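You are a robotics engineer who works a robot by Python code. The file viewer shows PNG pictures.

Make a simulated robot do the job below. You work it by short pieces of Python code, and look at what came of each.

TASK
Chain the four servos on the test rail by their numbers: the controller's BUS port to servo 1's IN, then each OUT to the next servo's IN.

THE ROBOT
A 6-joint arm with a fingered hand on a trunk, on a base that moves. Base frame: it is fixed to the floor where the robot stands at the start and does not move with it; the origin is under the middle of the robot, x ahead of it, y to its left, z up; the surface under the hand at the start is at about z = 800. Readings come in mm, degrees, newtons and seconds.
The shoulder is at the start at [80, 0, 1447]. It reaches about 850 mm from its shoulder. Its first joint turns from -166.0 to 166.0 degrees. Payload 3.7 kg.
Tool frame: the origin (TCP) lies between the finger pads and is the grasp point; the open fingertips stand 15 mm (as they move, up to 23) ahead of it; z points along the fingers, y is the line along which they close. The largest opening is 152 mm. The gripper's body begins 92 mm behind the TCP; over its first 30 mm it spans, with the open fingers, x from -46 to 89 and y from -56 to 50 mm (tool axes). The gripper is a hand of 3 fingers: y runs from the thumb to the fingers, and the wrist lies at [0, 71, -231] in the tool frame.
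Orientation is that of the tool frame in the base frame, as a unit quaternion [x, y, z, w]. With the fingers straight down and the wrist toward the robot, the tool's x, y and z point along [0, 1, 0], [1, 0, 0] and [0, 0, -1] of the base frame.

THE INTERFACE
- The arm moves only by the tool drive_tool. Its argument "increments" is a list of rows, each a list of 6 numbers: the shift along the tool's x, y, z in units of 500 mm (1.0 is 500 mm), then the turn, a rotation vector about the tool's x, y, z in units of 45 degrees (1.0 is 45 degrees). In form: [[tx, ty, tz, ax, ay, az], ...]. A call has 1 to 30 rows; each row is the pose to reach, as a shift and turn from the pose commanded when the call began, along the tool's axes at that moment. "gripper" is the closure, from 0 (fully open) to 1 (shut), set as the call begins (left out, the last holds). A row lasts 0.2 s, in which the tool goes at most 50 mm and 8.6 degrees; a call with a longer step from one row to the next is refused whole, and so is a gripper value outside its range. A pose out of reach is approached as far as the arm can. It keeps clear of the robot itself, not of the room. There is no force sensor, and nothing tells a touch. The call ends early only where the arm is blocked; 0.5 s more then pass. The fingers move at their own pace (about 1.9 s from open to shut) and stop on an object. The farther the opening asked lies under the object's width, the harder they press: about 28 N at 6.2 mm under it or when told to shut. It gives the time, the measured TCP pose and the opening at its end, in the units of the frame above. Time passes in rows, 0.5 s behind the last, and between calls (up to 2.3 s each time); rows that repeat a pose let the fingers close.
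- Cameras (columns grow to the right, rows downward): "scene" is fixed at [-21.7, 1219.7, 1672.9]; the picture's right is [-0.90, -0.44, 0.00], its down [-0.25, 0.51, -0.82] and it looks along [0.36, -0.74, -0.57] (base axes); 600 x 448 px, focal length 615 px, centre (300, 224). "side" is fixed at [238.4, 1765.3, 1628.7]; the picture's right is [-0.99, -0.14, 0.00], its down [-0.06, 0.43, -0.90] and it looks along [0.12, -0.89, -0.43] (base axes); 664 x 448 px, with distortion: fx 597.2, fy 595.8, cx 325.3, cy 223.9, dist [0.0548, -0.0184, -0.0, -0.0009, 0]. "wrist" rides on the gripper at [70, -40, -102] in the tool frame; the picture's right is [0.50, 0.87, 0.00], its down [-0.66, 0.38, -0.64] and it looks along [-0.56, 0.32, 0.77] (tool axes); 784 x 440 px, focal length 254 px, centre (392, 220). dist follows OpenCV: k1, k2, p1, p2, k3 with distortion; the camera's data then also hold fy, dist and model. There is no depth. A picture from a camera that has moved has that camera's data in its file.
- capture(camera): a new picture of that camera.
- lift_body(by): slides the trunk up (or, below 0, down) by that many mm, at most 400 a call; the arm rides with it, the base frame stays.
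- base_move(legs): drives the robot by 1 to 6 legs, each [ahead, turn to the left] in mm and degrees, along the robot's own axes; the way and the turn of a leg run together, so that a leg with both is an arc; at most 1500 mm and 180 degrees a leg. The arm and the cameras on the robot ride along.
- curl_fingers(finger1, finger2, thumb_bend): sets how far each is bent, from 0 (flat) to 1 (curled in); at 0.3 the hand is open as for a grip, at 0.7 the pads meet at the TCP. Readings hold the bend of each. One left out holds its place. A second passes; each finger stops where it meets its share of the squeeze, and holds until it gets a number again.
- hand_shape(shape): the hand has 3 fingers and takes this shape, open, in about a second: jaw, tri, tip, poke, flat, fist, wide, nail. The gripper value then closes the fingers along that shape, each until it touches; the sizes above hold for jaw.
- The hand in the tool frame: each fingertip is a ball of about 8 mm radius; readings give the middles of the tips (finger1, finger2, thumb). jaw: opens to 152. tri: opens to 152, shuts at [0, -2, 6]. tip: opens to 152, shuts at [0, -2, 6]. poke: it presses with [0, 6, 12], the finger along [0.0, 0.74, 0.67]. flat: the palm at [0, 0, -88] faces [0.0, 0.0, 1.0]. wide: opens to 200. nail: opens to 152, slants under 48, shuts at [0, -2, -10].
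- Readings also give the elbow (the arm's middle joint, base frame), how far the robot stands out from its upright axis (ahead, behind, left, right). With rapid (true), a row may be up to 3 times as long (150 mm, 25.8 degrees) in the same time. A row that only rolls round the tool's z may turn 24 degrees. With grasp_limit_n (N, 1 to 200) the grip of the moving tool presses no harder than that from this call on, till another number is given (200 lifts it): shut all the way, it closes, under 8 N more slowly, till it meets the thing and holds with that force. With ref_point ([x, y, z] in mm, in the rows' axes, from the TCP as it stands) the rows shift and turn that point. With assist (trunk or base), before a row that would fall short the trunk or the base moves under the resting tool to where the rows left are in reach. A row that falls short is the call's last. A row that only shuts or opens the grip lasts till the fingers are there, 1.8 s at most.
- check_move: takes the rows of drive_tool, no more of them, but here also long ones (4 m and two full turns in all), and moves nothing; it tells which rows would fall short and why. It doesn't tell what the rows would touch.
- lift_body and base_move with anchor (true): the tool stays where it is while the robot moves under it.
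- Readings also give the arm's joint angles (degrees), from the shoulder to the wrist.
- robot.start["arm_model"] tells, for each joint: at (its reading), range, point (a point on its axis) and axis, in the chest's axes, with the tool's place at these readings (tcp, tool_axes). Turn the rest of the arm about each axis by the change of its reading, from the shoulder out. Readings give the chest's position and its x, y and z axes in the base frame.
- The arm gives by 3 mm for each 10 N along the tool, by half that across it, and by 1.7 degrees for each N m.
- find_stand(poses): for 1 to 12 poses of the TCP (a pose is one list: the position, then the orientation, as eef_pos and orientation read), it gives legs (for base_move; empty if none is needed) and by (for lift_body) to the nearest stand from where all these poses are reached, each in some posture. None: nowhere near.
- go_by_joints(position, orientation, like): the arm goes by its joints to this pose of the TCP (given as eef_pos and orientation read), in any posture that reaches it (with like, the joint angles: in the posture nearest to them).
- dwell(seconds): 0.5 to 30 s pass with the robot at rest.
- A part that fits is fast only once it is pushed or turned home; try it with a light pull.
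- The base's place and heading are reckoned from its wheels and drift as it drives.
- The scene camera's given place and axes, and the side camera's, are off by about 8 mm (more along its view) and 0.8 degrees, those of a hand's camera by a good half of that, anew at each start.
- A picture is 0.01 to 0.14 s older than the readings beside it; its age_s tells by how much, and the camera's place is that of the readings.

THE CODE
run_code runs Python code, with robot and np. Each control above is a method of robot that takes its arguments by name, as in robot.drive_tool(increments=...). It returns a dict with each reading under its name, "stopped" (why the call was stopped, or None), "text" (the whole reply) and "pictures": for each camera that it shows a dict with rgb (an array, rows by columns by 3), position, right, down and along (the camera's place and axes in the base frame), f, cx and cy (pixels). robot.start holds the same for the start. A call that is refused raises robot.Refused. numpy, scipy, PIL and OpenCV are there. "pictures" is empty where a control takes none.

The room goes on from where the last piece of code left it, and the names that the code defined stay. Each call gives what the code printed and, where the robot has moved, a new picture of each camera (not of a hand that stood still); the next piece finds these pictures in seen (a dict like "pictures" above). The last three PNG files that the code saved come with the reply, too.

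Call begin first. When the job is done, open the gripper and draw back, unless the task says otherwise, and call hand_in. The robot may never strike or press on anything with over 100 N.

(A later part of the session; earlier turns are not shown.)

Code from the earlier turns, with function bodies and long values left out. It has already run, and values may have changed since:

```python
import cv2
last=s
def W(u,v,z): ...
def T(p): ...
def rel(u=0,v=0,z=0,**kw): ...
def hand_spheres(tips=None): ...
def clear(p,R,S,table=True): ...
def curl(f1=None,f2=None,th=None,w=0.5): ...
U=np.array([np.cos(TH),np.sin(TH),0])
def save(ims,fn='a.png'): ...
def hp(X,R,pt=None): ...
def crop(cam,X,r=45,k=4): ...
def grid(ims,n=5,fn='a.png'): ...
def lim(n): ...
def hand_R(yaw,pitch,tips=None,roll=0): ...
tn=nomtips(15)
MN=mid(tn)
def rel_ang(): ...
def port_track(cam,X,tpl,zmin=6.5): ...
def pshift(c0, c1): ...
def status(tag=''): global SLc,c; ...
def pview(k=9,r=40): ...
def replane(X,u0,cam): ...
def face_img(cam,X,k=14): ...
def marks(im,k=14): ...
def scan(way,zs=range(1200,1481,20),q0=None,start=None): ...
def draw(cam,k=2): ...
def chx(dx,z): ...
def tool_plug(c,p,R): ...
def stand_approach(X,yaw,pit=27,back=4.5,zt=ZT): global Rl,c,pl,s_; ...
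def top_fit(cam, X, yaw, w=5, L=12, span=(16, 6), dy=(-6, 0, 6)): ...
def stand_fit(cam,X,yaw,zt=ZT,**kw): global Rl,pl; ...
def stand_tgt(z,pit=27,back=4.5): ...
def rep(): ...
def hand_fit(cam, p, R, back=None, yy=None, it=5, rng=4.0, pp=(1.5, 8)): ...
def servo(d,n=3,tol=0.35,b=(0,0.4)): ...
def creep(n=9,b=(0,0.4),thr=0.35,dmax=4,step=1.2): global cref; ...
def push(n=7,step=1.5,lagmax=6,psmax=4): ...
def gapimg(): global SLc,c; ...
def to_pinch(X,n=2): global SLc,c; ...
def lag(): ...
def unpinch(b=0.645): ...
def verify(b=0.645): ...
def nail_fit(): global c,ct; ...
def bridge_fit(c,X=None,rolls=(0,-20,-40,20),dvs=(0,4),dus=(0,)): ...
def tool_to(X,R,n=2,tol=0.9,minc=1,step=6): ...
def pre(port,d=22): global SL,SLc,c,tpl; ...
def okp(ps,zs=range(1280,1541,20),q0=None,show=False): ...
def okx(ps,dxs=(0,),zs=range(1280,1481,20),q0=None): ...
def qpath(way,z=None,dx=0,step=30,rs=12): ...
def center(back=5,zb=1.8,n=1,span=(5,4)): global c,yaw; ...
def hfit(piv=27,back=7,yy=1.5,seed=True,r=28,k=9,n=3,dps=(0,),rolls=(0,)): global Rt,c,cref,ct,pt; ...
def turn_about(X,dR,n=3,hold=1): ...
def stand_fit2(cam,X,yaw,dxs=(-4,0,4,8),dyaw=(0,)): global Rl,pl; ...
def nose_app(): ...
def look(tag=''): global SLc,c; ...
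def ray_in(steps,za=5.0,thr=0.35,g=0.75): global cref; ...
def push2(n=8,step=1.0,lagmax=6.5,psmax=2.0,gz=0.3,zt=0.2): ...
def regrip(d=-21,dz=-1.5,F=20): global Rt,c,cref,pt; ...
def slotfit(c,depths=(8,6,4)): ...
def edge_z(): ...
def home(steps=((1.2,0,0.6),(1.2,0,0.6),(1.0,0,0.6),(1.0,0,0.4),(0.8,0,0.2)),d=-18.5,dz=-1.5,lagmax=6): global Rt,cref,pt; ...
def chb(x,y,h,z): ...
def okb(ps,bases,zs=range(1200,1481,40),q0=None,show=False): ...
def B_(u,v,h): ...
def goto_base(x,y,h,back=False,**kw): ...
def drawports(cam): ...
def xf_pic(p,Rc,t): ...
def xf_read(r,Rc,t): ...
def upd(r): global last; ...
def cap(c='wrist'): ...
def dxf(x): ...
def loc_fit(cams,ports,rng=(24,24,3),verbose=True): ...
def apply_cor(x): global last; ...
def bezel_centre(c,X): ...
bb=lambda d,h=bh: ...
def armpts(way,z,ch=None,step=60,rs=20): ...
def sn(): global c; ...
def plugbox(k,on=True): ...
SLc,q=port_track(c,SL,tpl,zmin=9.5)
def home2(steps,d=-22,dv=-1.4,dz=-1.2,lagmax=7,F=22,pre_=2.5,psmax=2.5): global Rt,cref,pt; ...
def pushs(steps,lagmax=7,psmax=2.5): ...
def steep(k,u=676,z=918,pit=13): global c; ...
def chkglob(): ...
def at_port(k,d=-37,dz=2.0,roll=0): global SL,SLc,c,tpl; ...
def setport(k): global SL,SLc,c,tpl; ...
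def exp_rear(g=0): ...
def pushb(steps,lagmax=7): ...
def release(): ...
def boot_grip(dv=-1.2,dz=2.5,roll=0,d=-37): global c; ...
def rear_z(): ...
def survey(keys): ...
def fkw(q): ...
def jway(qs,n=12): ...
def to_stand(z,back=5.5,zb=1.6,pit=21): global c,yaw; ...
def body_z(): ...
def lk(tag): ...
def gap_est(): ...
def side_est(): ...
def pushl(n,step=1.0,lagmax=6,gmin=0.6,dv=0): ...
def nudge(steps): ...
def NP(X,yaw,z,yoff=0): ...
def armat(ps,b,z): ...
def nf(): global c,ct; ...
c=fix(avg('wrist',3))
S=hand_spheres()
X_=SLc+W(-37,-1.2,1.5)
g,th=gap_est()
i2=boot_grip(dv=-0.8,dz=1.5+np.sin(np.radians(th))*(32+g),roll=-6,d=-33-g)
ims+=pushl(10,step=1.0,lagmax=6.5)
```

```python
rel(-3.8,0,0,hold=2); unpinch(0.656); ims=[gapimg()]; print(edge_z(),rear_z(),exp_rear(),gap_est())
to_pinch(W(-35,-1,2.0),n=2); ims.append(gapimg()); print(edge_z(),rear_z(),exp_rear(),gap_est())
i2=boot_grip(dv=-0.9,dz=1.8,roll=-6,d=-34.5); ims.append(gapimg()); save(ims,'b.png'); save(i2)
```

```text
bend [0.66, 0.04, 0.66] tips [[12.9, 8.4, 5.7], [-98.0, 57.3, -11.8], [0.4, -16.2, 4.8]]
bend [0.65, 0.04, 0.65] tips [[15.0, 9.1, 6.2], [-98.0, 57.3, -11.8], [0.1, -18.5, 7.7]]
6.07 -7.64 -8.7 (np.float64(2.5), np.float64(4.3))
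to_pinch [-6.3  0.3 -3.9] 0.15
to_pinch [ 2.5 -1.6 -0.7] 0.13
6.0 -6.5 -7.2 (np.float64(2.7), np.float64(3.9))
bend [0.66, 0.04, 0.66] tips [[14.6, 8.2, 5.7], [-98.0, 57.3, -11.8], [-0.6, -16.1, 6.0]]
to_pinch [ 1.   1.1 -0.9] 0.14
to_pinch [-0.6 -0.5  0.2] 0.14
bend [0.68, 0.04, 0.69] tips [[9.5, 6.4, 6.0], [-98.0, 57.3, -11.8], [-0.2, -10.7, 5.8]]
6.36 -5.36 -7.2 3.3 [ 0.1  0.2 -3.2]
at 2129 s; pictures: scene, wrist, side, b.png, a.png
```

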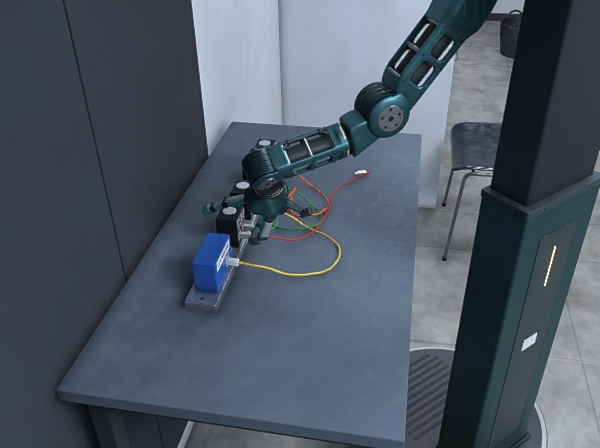

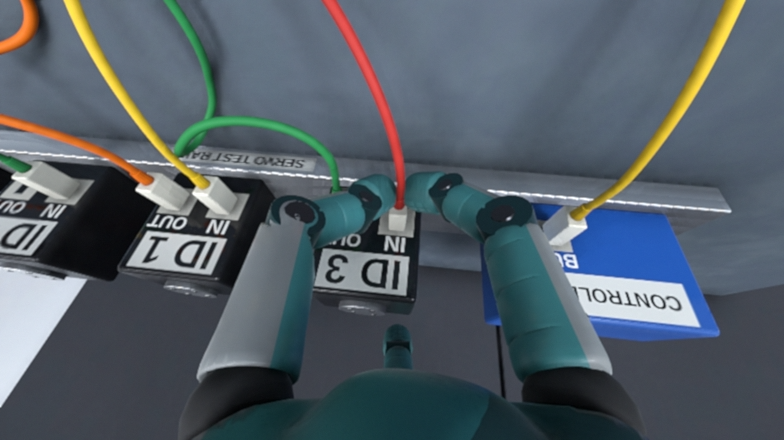

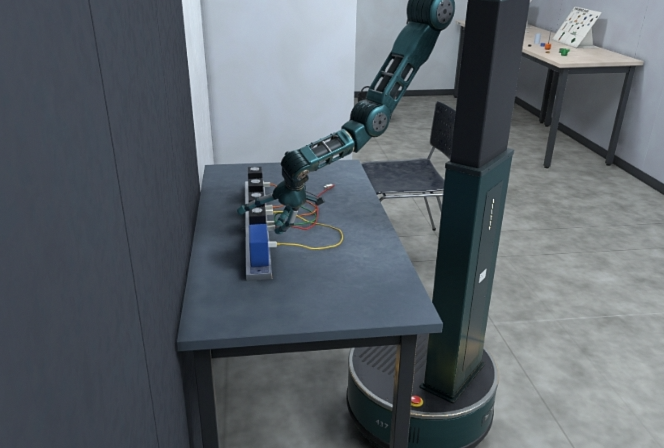

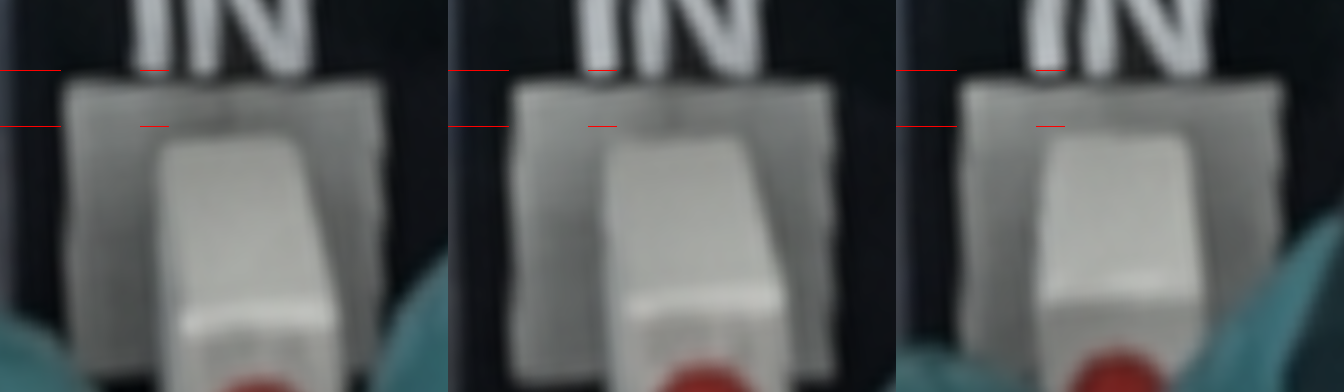

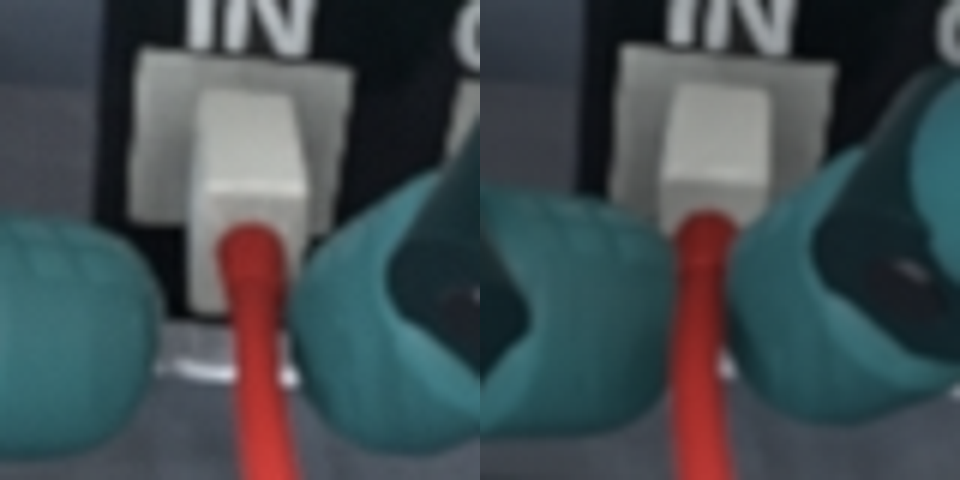

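```python
ims=pushb([(1.0,0,-0.3),(1.0,0,-0.4),(1.0,0,-0.5),(1.0,0,-0.4),(1.0,0,-0.3),(1.0,0,-0.2),(0.8,0,0),(0.8,0,0)],lagmax=6.5)
grid(ims,n=4)
```

```text
(1.0, 0, -0.3) edge 6.43 rear -5.21 -7.2 lag [-1.2 -1.1 -3.3] pinch [-33.5  -1.6   1. ] 3.4
(1.0, 0, -0.4) edge 6.36 rear -5.5 -7.2 lag [-2.1 -1.1 -3.1] pinch [-33.4  -1.5   0.7] 3.4
(1.0, 0, -0.5) edge 6.07 rear -6.64 -7.0 lag [-3.   0.1 -3.8] pinch [-32.5  -1.4  -0.9] 3.4
(1.0, 0, -0.4) edge 6.0 rear -6.93 -7.0 lag [-4.2 -1.3 -4.3] pinch [-32.9  -2.1  -0.7] 3.4
(1.0, 0, -0.3) edge 5.79 rear -7.57 -6.9 lag [-4.8 -1.2 -4.8] pinch [-32.3  -2.1  -1.6] 3.6
(1.0, 0, -0.2) edge 5.86 rear -8.0 -7.0 lag [-5.5 -1.  -4.6] pinch [-32.   -1.9  -1.5] 3.6
(0.8, 0, 0) edge 5.57 rear -13.29 -7.6 lag [-1.9 -0.8 -3.9] pinch [-27.5  -1.6  -0.4] 4.4
(0.8, 0, 0) edge 5.79 rear -12.57 -7.6 lag [-2.6 -0.9 -3.8] pinch [-27.6  -1.6  -0.2] 2.3
at 2135 s; pictures: scene, wrist, side, a.png
```

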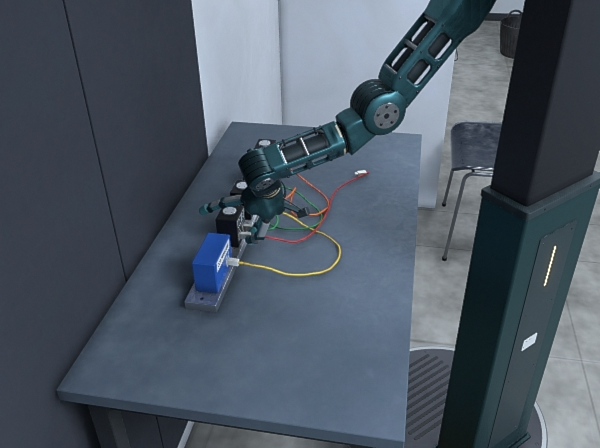

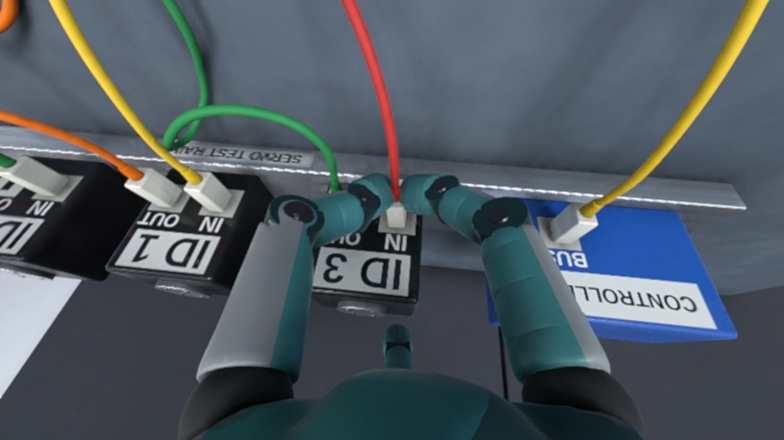

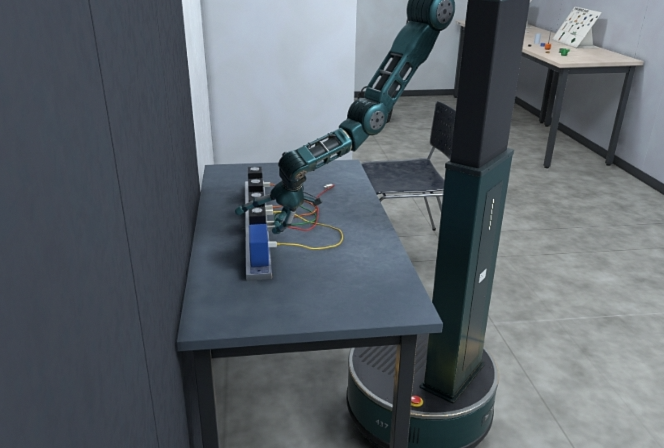

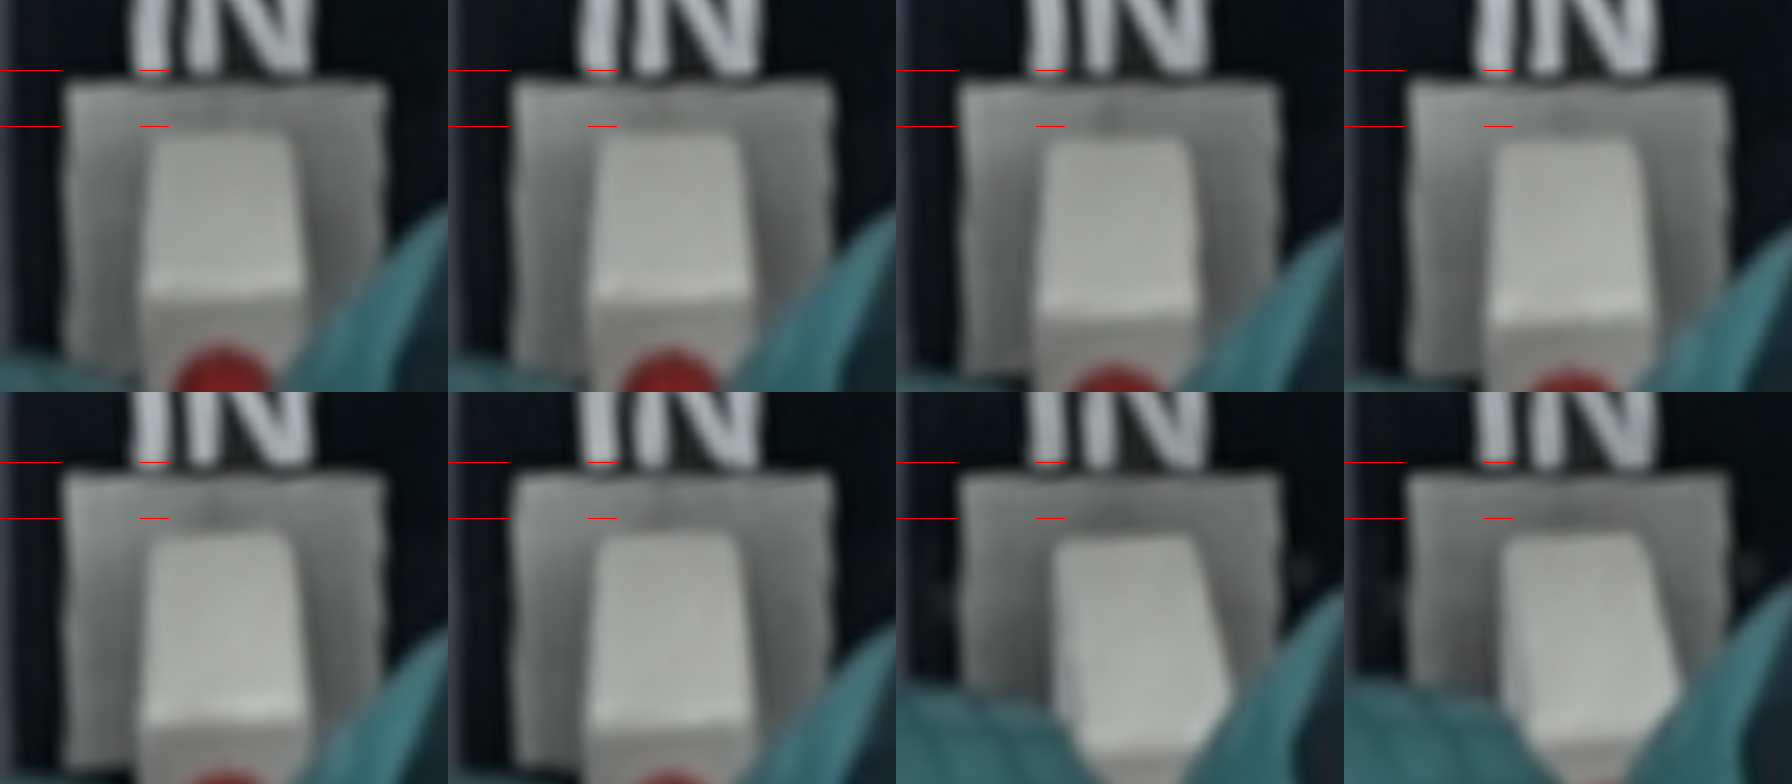

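```python
rel(-2.5,0,0,hold=2); unpinch(0.656); ims=[gapimg()]; print(edge_z(),rear_z(),exp_rear(),gap_est())
to_pinch(W(-34,-1,2.0),n=2); ims.append(gapimg()); print(edge_z(),rear_z(),exp_rear(),gap_est())
save(ims,'b.png'); save([crop(c,SLc-20*U,r=40,k=8)])
```

```text
bend [0.67, 0.04, 0.67] tips [[12.2, 6.8, 6.4], [-98.0, 57.3, -11.8], [0.3, -15.2, 6.9]]
bend [0.65, 0.04, 0.65] tips [[15.9, 9.6, 5.7], [-98.0, 57.3, -11.8], [-0.1, -18.5, 6.2]]
5.29 -10.57 -7.1 (np.float64(2.2), np.float64(-2.5))
to_pinch [-4.9  0.9  3.5] 0.14
to_pinch [ 0.2 -0.5 -0.4] 0.14
5.29 -10.64 -7.3 (np.float64(2.2), np.float64(-2.3))
at 2140 s; pictures: scene, wrist, side, b.png, a.png
```

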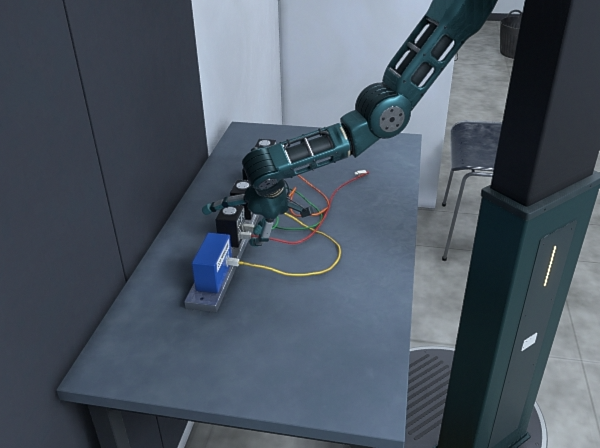

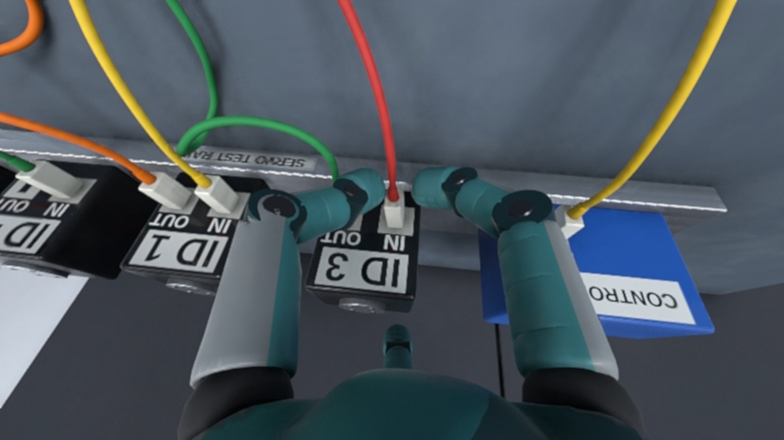

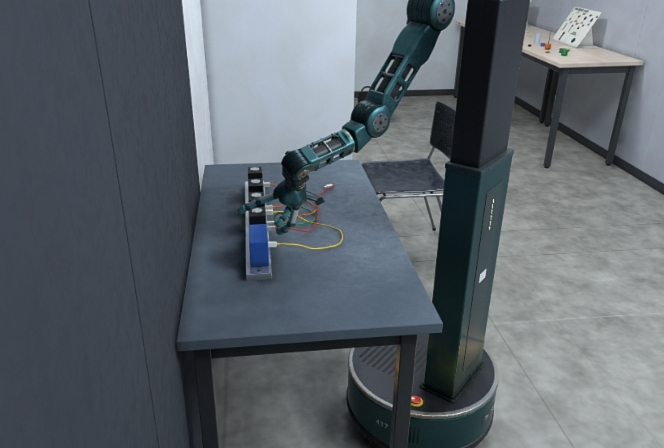

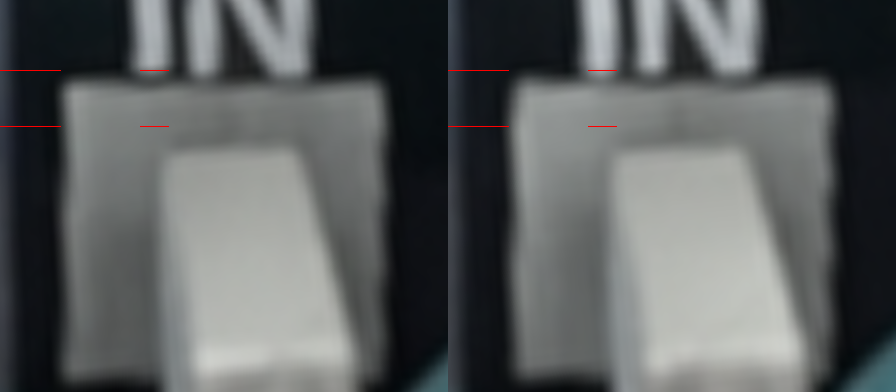

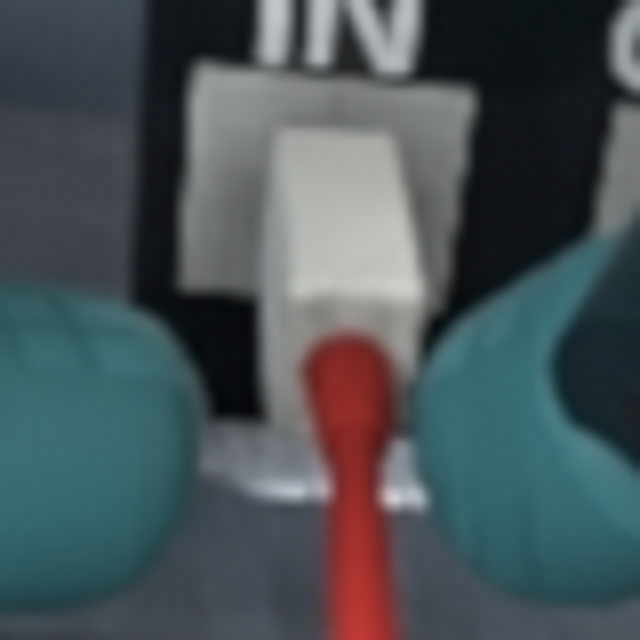

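```python
i2=boot_grip(dv=-1.2,dz=1.8,roll=-5,d=-35.5); ims=[gapimg()]; print(gap_est())
lim(12); curl(0.73,None,0.69,w=0); ims.append(gapimg()); print(gap_est(),last['opening'],edge_z(),rear_z())
ims+=pushb([(1.0,0,0.5),(1.0,0,0.4),(1.0,0,0.2),(1.0,0,0)],lagmax=6.5)
grid(ims,n=3); save([crop(c,SLc-20*U,r=40,k=8)],'b.png')
```

```text
bend [0.66, 0.04, 0.66] tips [[14.9, 7.8, 6.0], [-98.0, 57.3, -11.8], [0.2, -16.0, 6.2]]
to_pinch [-1.  -1.  -1.1] 0.14
to_pinch [-0.1  0.1 -0.3] 0.14
bend [0.68, 0.04, 0.7] tips [[10.4, 5.9, 7.4], [-98.0, 57.3, -11.8], [0.7, -10.5, 7.3]]
5.07 -11.0 -7.2 3.5 [-1.4  0.3 -3.3]
(np.float64(2.6), np.float64(-2.6))
bend [0.71, 0.04, 0.7] tips [[5.2, 3.1, 4.2], [-98.0, 57.3, -11.8], [-0.7, -11.5, 6.6]]
(np.float64(5.6), np.float64(5.2)) 0.1 4.86 -7.43
(1.0, 0, 0.5) edge 4.86 rear -7.5 -7.2 lag [-3.1  0.  -3.9] pinch [-36.   -1.3   2.2] 0.1
(1.0, 0, 0.4) edge 5.14 rear -6.86 -7.4 lag [-3.7  0.6 -2.8] pinch [-34.5  -1.1   2.1] 0.1
(1.0, 0, 0.2) edge 5.07 rear -6.93 -7.4 lag [-4.4  0.4 -3.4] pinch [-34.2  -1.3   1.7] 0.1
(1.0, 0, 0) edge 4.86 rear -7.5 -7.4 lag [-5.5 -0.4 -4.9] pinch [-34.8  -1.5   1.6] 0.1
at 2148 s; pictures: scene, wrist, side, a.png, b.png
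```

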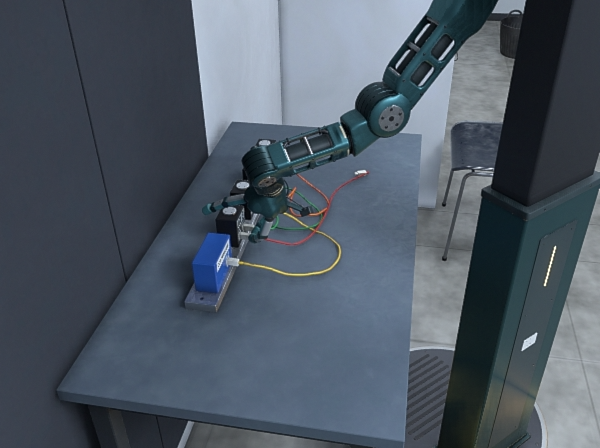

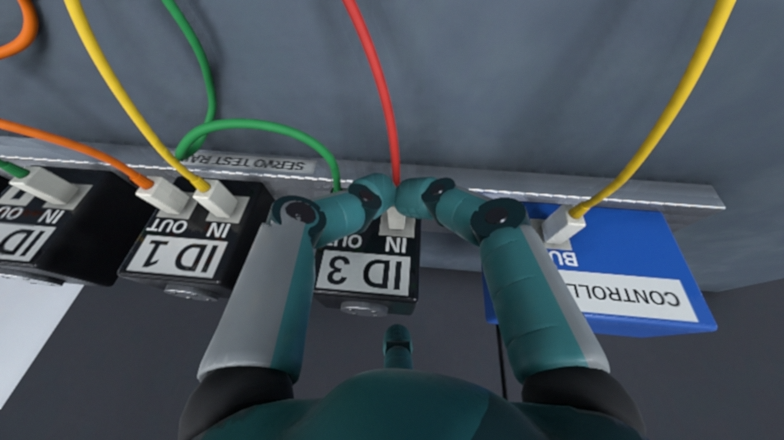

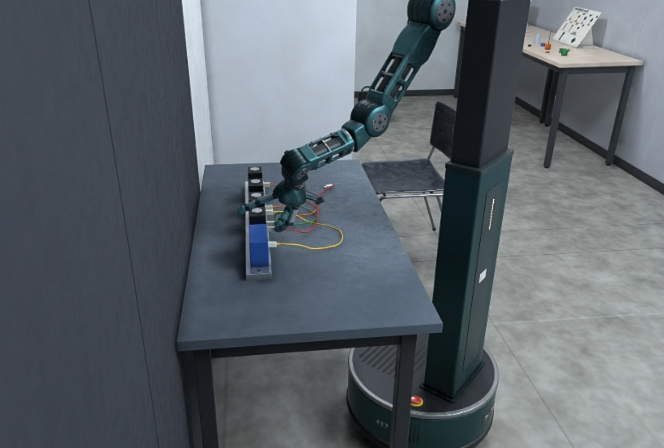

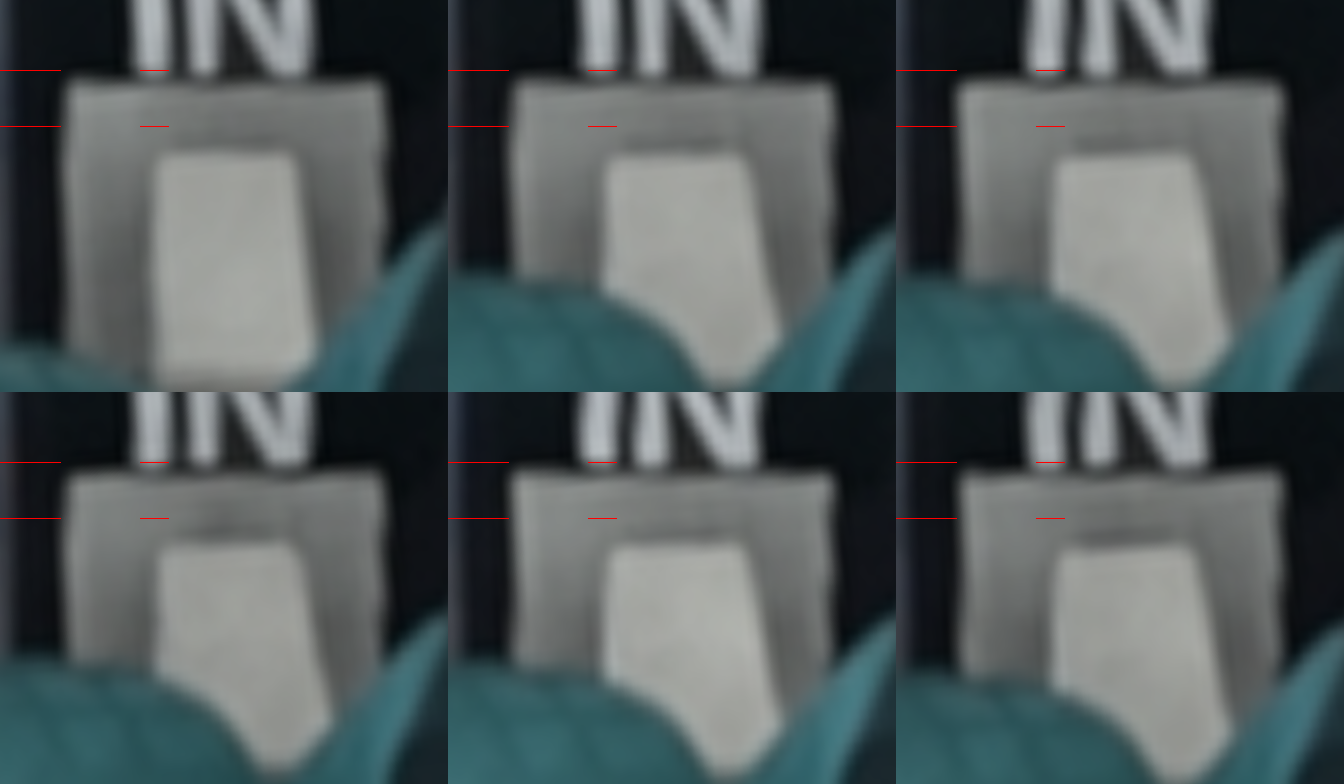

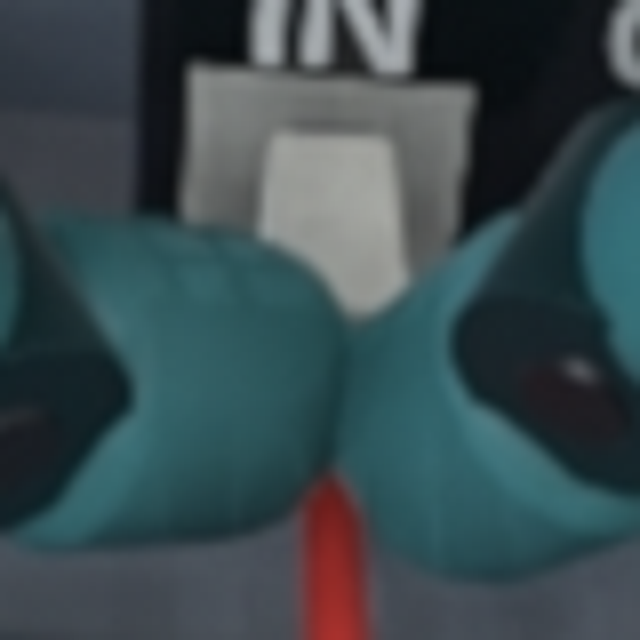

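```python
rel(-4.5,0,0.5,hold=2); unpinch(0.656); ims=[gapimg()]; g,th=gap_est(); print(edge_z(),rear_z(),exp_rear(),g,th)
to_pinch(W(-33.5-g,-1.4,1.2+np.sin(np.radians(th))*(32+g)),n=3); ims.append(gapimg())
lim(6); curl(0.676,None,0.676,w=0); ims.append(gapimg()); print(last['opening'],gap_est())
lim(22); curl(0.687,None,0.687,w=0); ims.append(gapimg()); print(last['opening'],gap_est())
grid(ims,n=4); save([crop(c,SLc-20*U,r=40,k=8)],'b.png')
```

```text
bend [0.68, 0.04, 0.66] tips [[12.0, 6.6, 5.3], [-98.0, 57.3, -11.8], [0.0, -16.3, 5.7]]
bend [0.65, 0.04, 0.65] tips [[15.2, 9.2, 6.0], [-98.0, 57.3, -11.8], [0.0, -17.8, 5.8]]
5.0 -12.43 -7.3 1.9 -5.3
to_pinch [-0.9 -0.2 -3.8] 0.14
to_pinch [-0.1 -0.1  0.6] 0.14
bend [0.67, 0.04, 0.67] tips [[11.6, 7.0, 6.4], [-98.0, 57.3, -11.8], [-0.5, -14.3, 5.9]]
9.8 (np.float64(1.7), np.float64(-5.6))
bend [0.68, 0.04, 0.67] tips [[11.3, 5.7, 6.1], [-98.0, 57.3, -11.8], [0.8, -11.5, 5.3]]
5.6 (np.float64(2.1), np.float64(-3.2))
at 2155 s; pictures: scene, wrist, side, a.png, b.png
```

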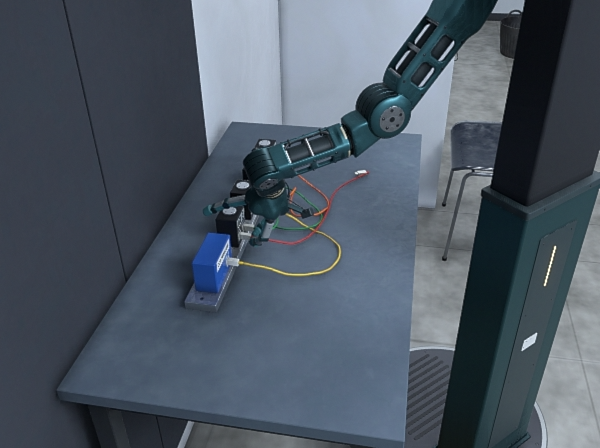

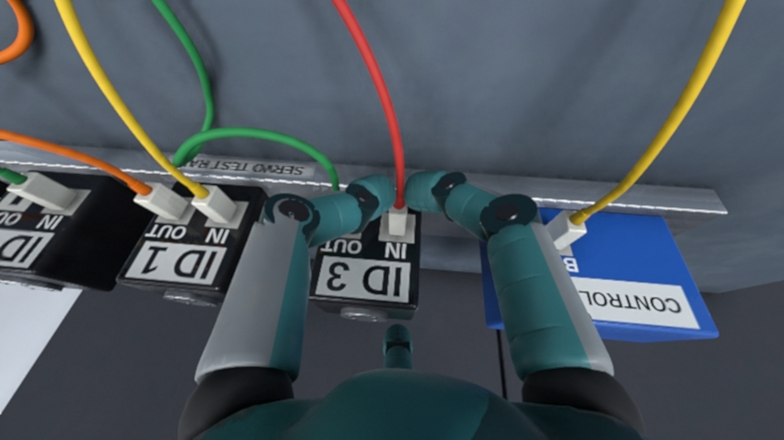

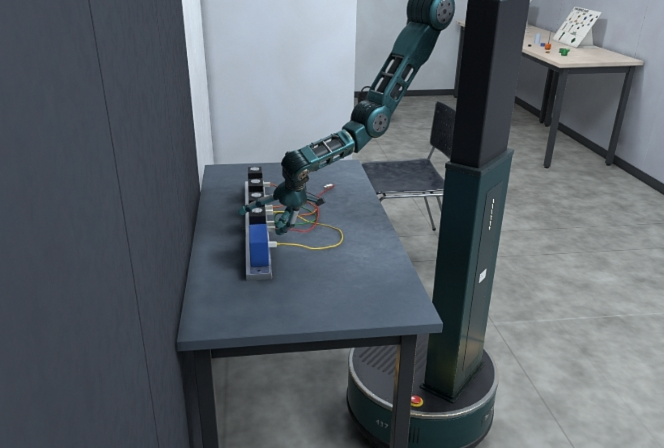

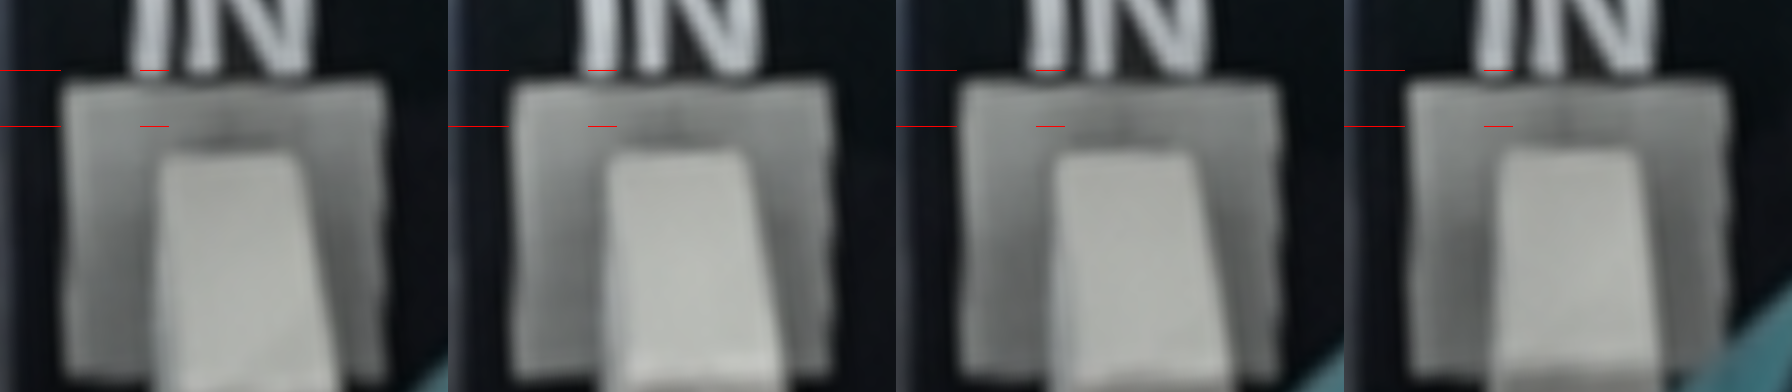

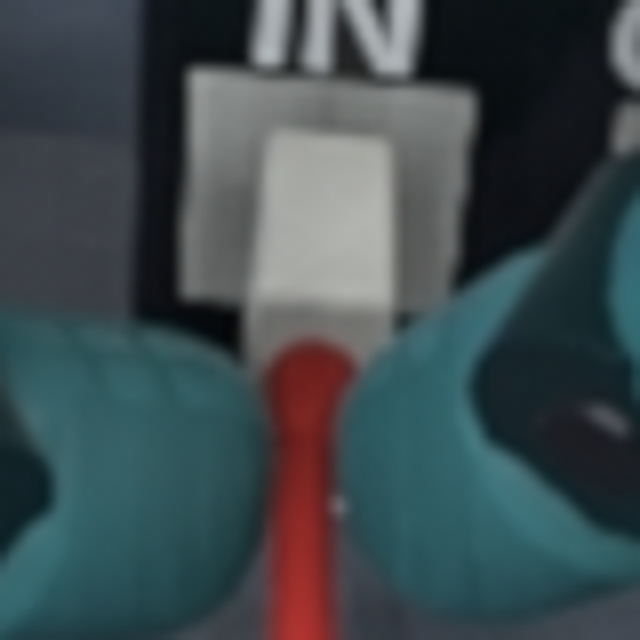

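```python
ims=nudge([(0.8,0,0.9),(0.8,0,0.8),(1.0,0,0.5),(1.0,0,0.3),(1.0,0,0.2),(1.0,0,0.1)])
grid(ims,n=3); print(edge_z(),rear_z(),exp_rear())
```

```text
(0.8, 0, 0.9) gap 2.3 tilt -3.5 edge 5.14 lag [-1.   0.6 -3.5] pinch [-35.7  -1.    0.2] 6.7
(0.8, 0, 0.8) gap 1.9 tilt -5.2 edge 5.07 lag [-2.9 -0.1 -3.2] pinch [-36.5  -1.8   1.3] 6.3
(1.0, 0, 0.5) gap 2.2 tilt -3.6 edge 5.14 lag [-1.1  0.8 -5.2] pinch [-33.5  -0.6   0.7] 6.3
(1.0, 0, 0.3) gap 1.6 tilt -5.4 edge 5.14 lag [-0.6  0.7 -2.8] pinch [-31.6  -0.3   1.2] 6.9
(1.0, 0, 0.2) gap 1.6 tilt -3.5 edge 5.43 lag [ 0.   0.2 -3.1] pinch [-30.4  -1.1   1.5] 7.1
(1.0, 0, 0.1) gap 1.8 tilt -3.2 edge 5.36 lag [-0.6  0.3 -3.1] pinch [-30.1  -0.9   1.5] 6.5
5.36 -11.43 -7.8
at 2160 s; pictures: scene, wrist, side, a.png
```

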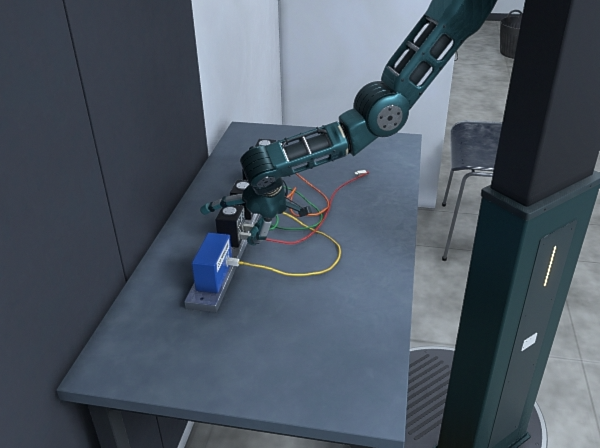

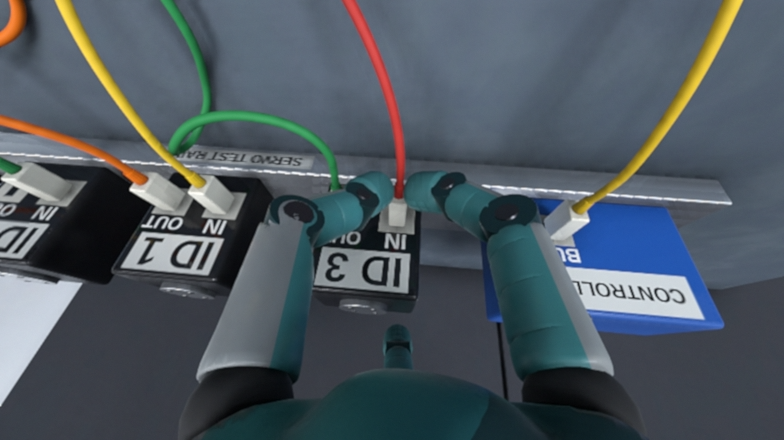

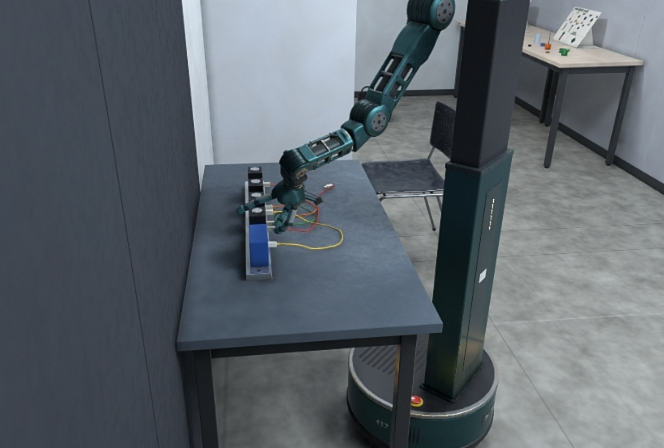

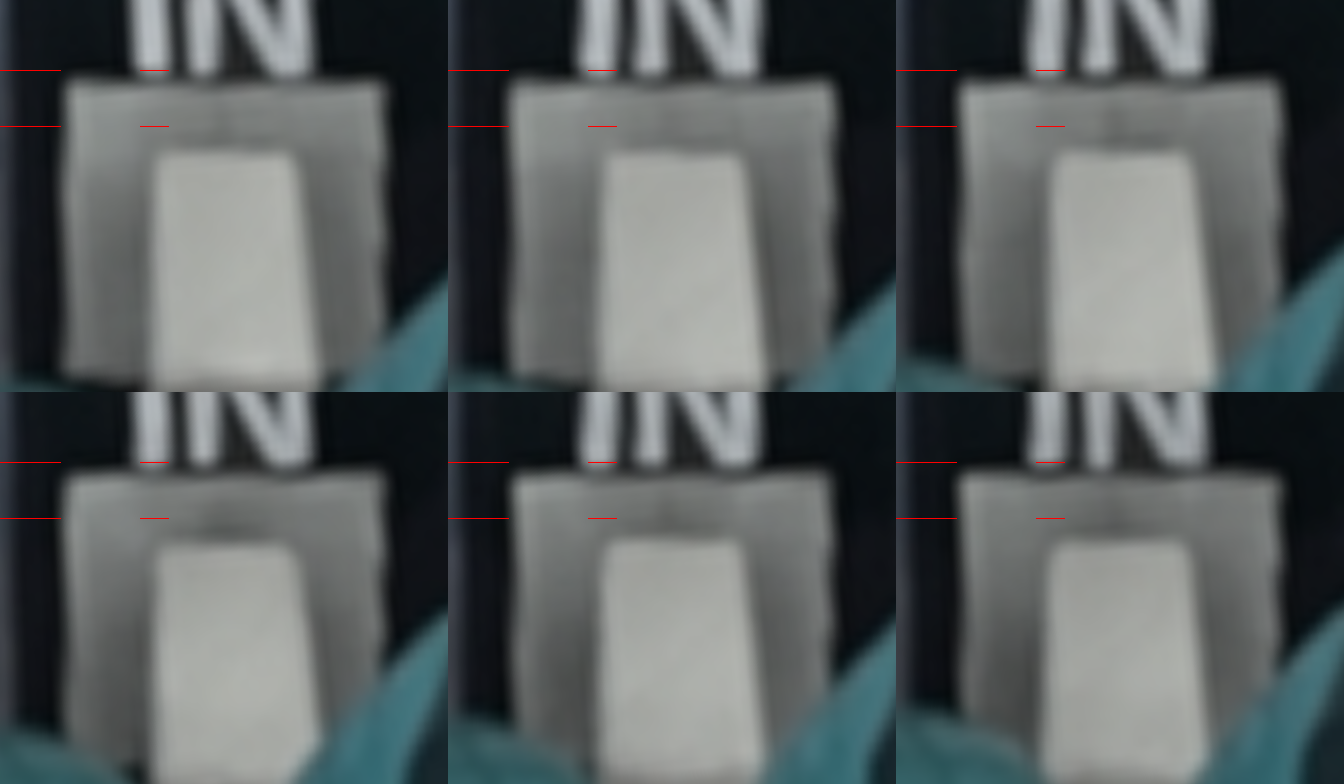

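```python
ims=nudge([(1,0,0.6),(1,0,0.6),(1.0,0,0.5),(1.0,0,0.4),(1.0,0,0.2),(0.8,0,0.1)])
grid(ims,n=3); print(edge_z(),rear_z(),exp_rear())
```

```text
(1, 0, 0.6) gap 1.7 tilt -3.6 edge 5.36 lag [-1.2  1.3 -4.3] pinch [-29.4  -0.8   1.9] 8.0
(1, 0, 0.6) gap 2.1 tilt -4.8 edge 4.93 lag [-3.2  0.5 -4.2] pinch [-30.3  -1.6   2.7] 5.4
(1.0, 0, 0.5) gap 1.6 tilt -4.5 edge 5.21 lag [-2.  -0.8 -3.5] pinch [-28.8  -2.7   3.7] 7.2
(1.0, 0, 0.4) gap 1.6 tilt -2.4 edge 5.5 lag [-2.3  0.  -3.5] pinch [-26.8  -1.2   3.9] 8.5
(1.0, 0, 0.2) gap 1.0 tilt 0.1 edge 6.21 lag [-1.   0.6 -3.2] pinch [-24.8  -1.1   4.4] 7.6
(0.8, 0, 0.1) gap 0.8 tilt 2.0 edge 6.57 lag [-0.3 -0.6 -3.8] pinch [-22.8  -1.7   3.4] 7.7
6.57 -8.5 -9.1
at 2166 s; pictures: scene, wrist, side, a.png
```

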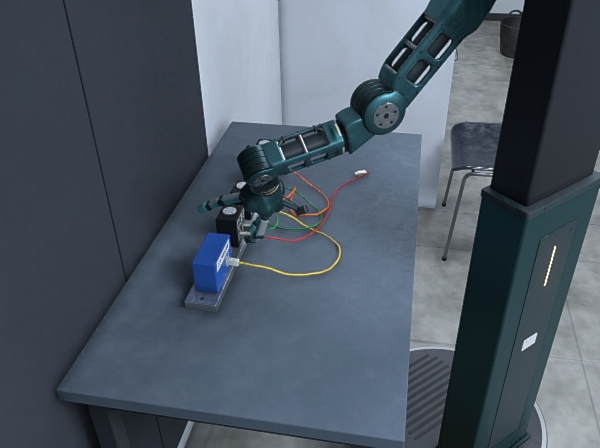

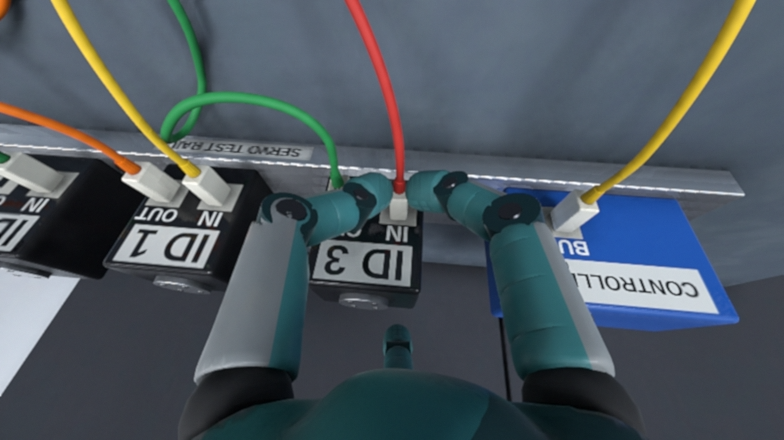

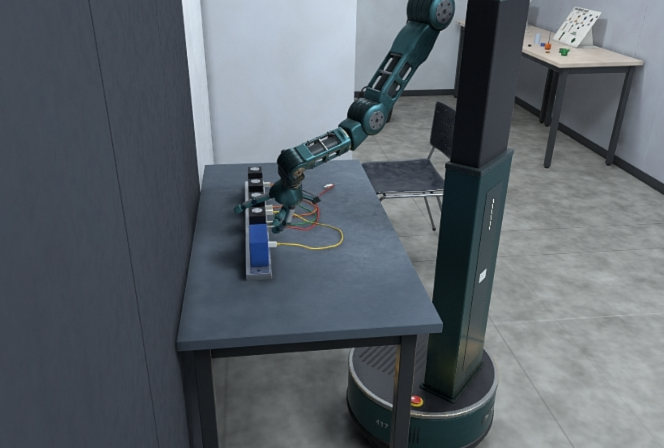

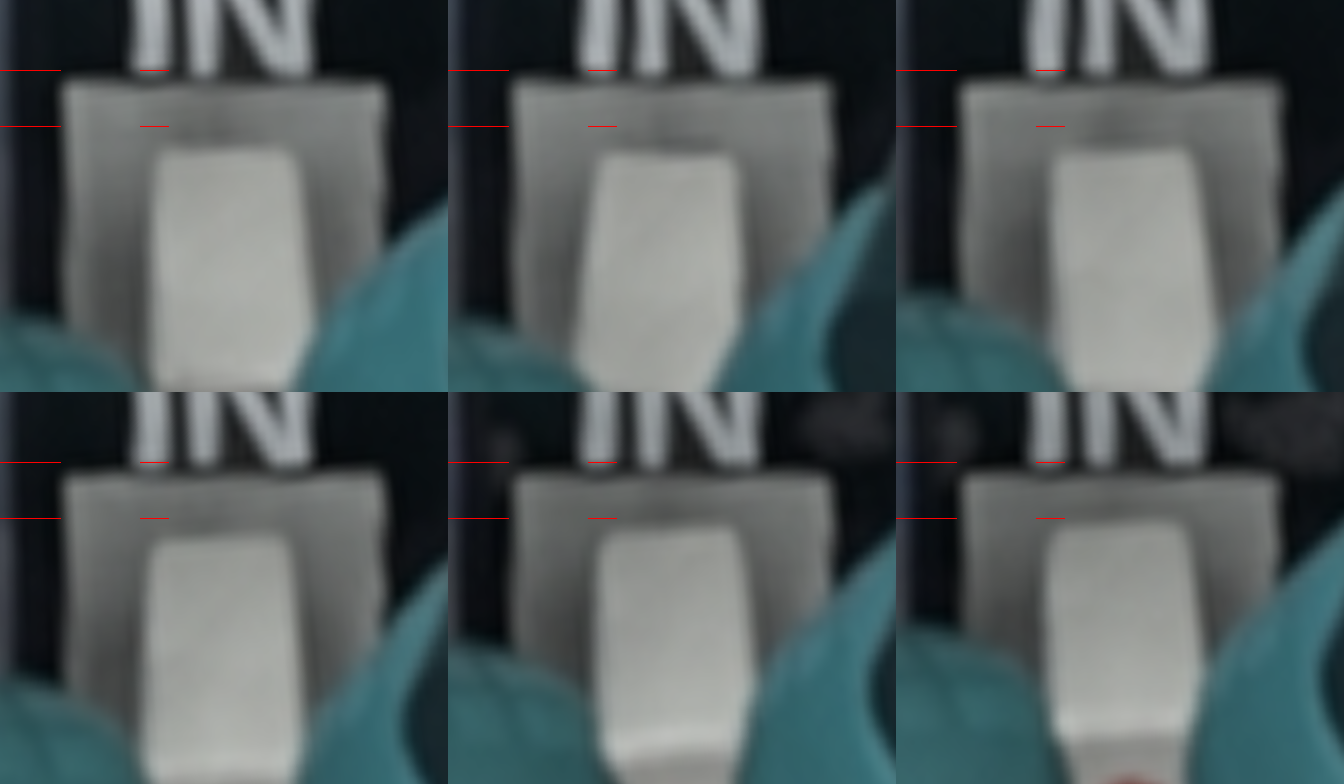

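```python
ims=nudge([(1,0,-0.4),(1,0,-0.3),(1.0,0,-0.1),(1.0,0,0),(1,0,0)])
grid(ims,n=3); print(edge_z(),rear_z(),exp_rear(),last['bend'])
```

```text
(1, 0, -0.4) gap 1.0 tilt 0.4 edge 6.29 lag [-1.1 -1.  -3.1] pinch [-22.6  -2.2   3.7] 7.7
(1, 0, -0.3) gap 1.0 tilt -0.5 edge 6.14 lag [-1.7  0.2 -3.7] pinch [-23.   -1.6   3.1] 7.6
(1.0, 0, -0.1) gap 0.9 tilt -0.8 edge 6.14 lag [-1.5 -0.1 -3.6] pinch [-21.3  -1.6   3.5] 7.4
(1.0, 0, 0) gap 1.0 tilt 0.6 edge 6.29 lag [-1.3 -0.5 -2.5] pinch [-21.2  -1.6   4.3] 7.4
(1, 0, 0) gap 1.1 tilt -1.4 edge 5.93 lag [-2.5 -0.1 -4. ] pinch [-20.8  -1.9   3.7] 7.5
5.93 -11.5 -9.5 [0.67, 0.04, 0.68]
at 2171 s; pictures: scene, wrist, side, a.png
```

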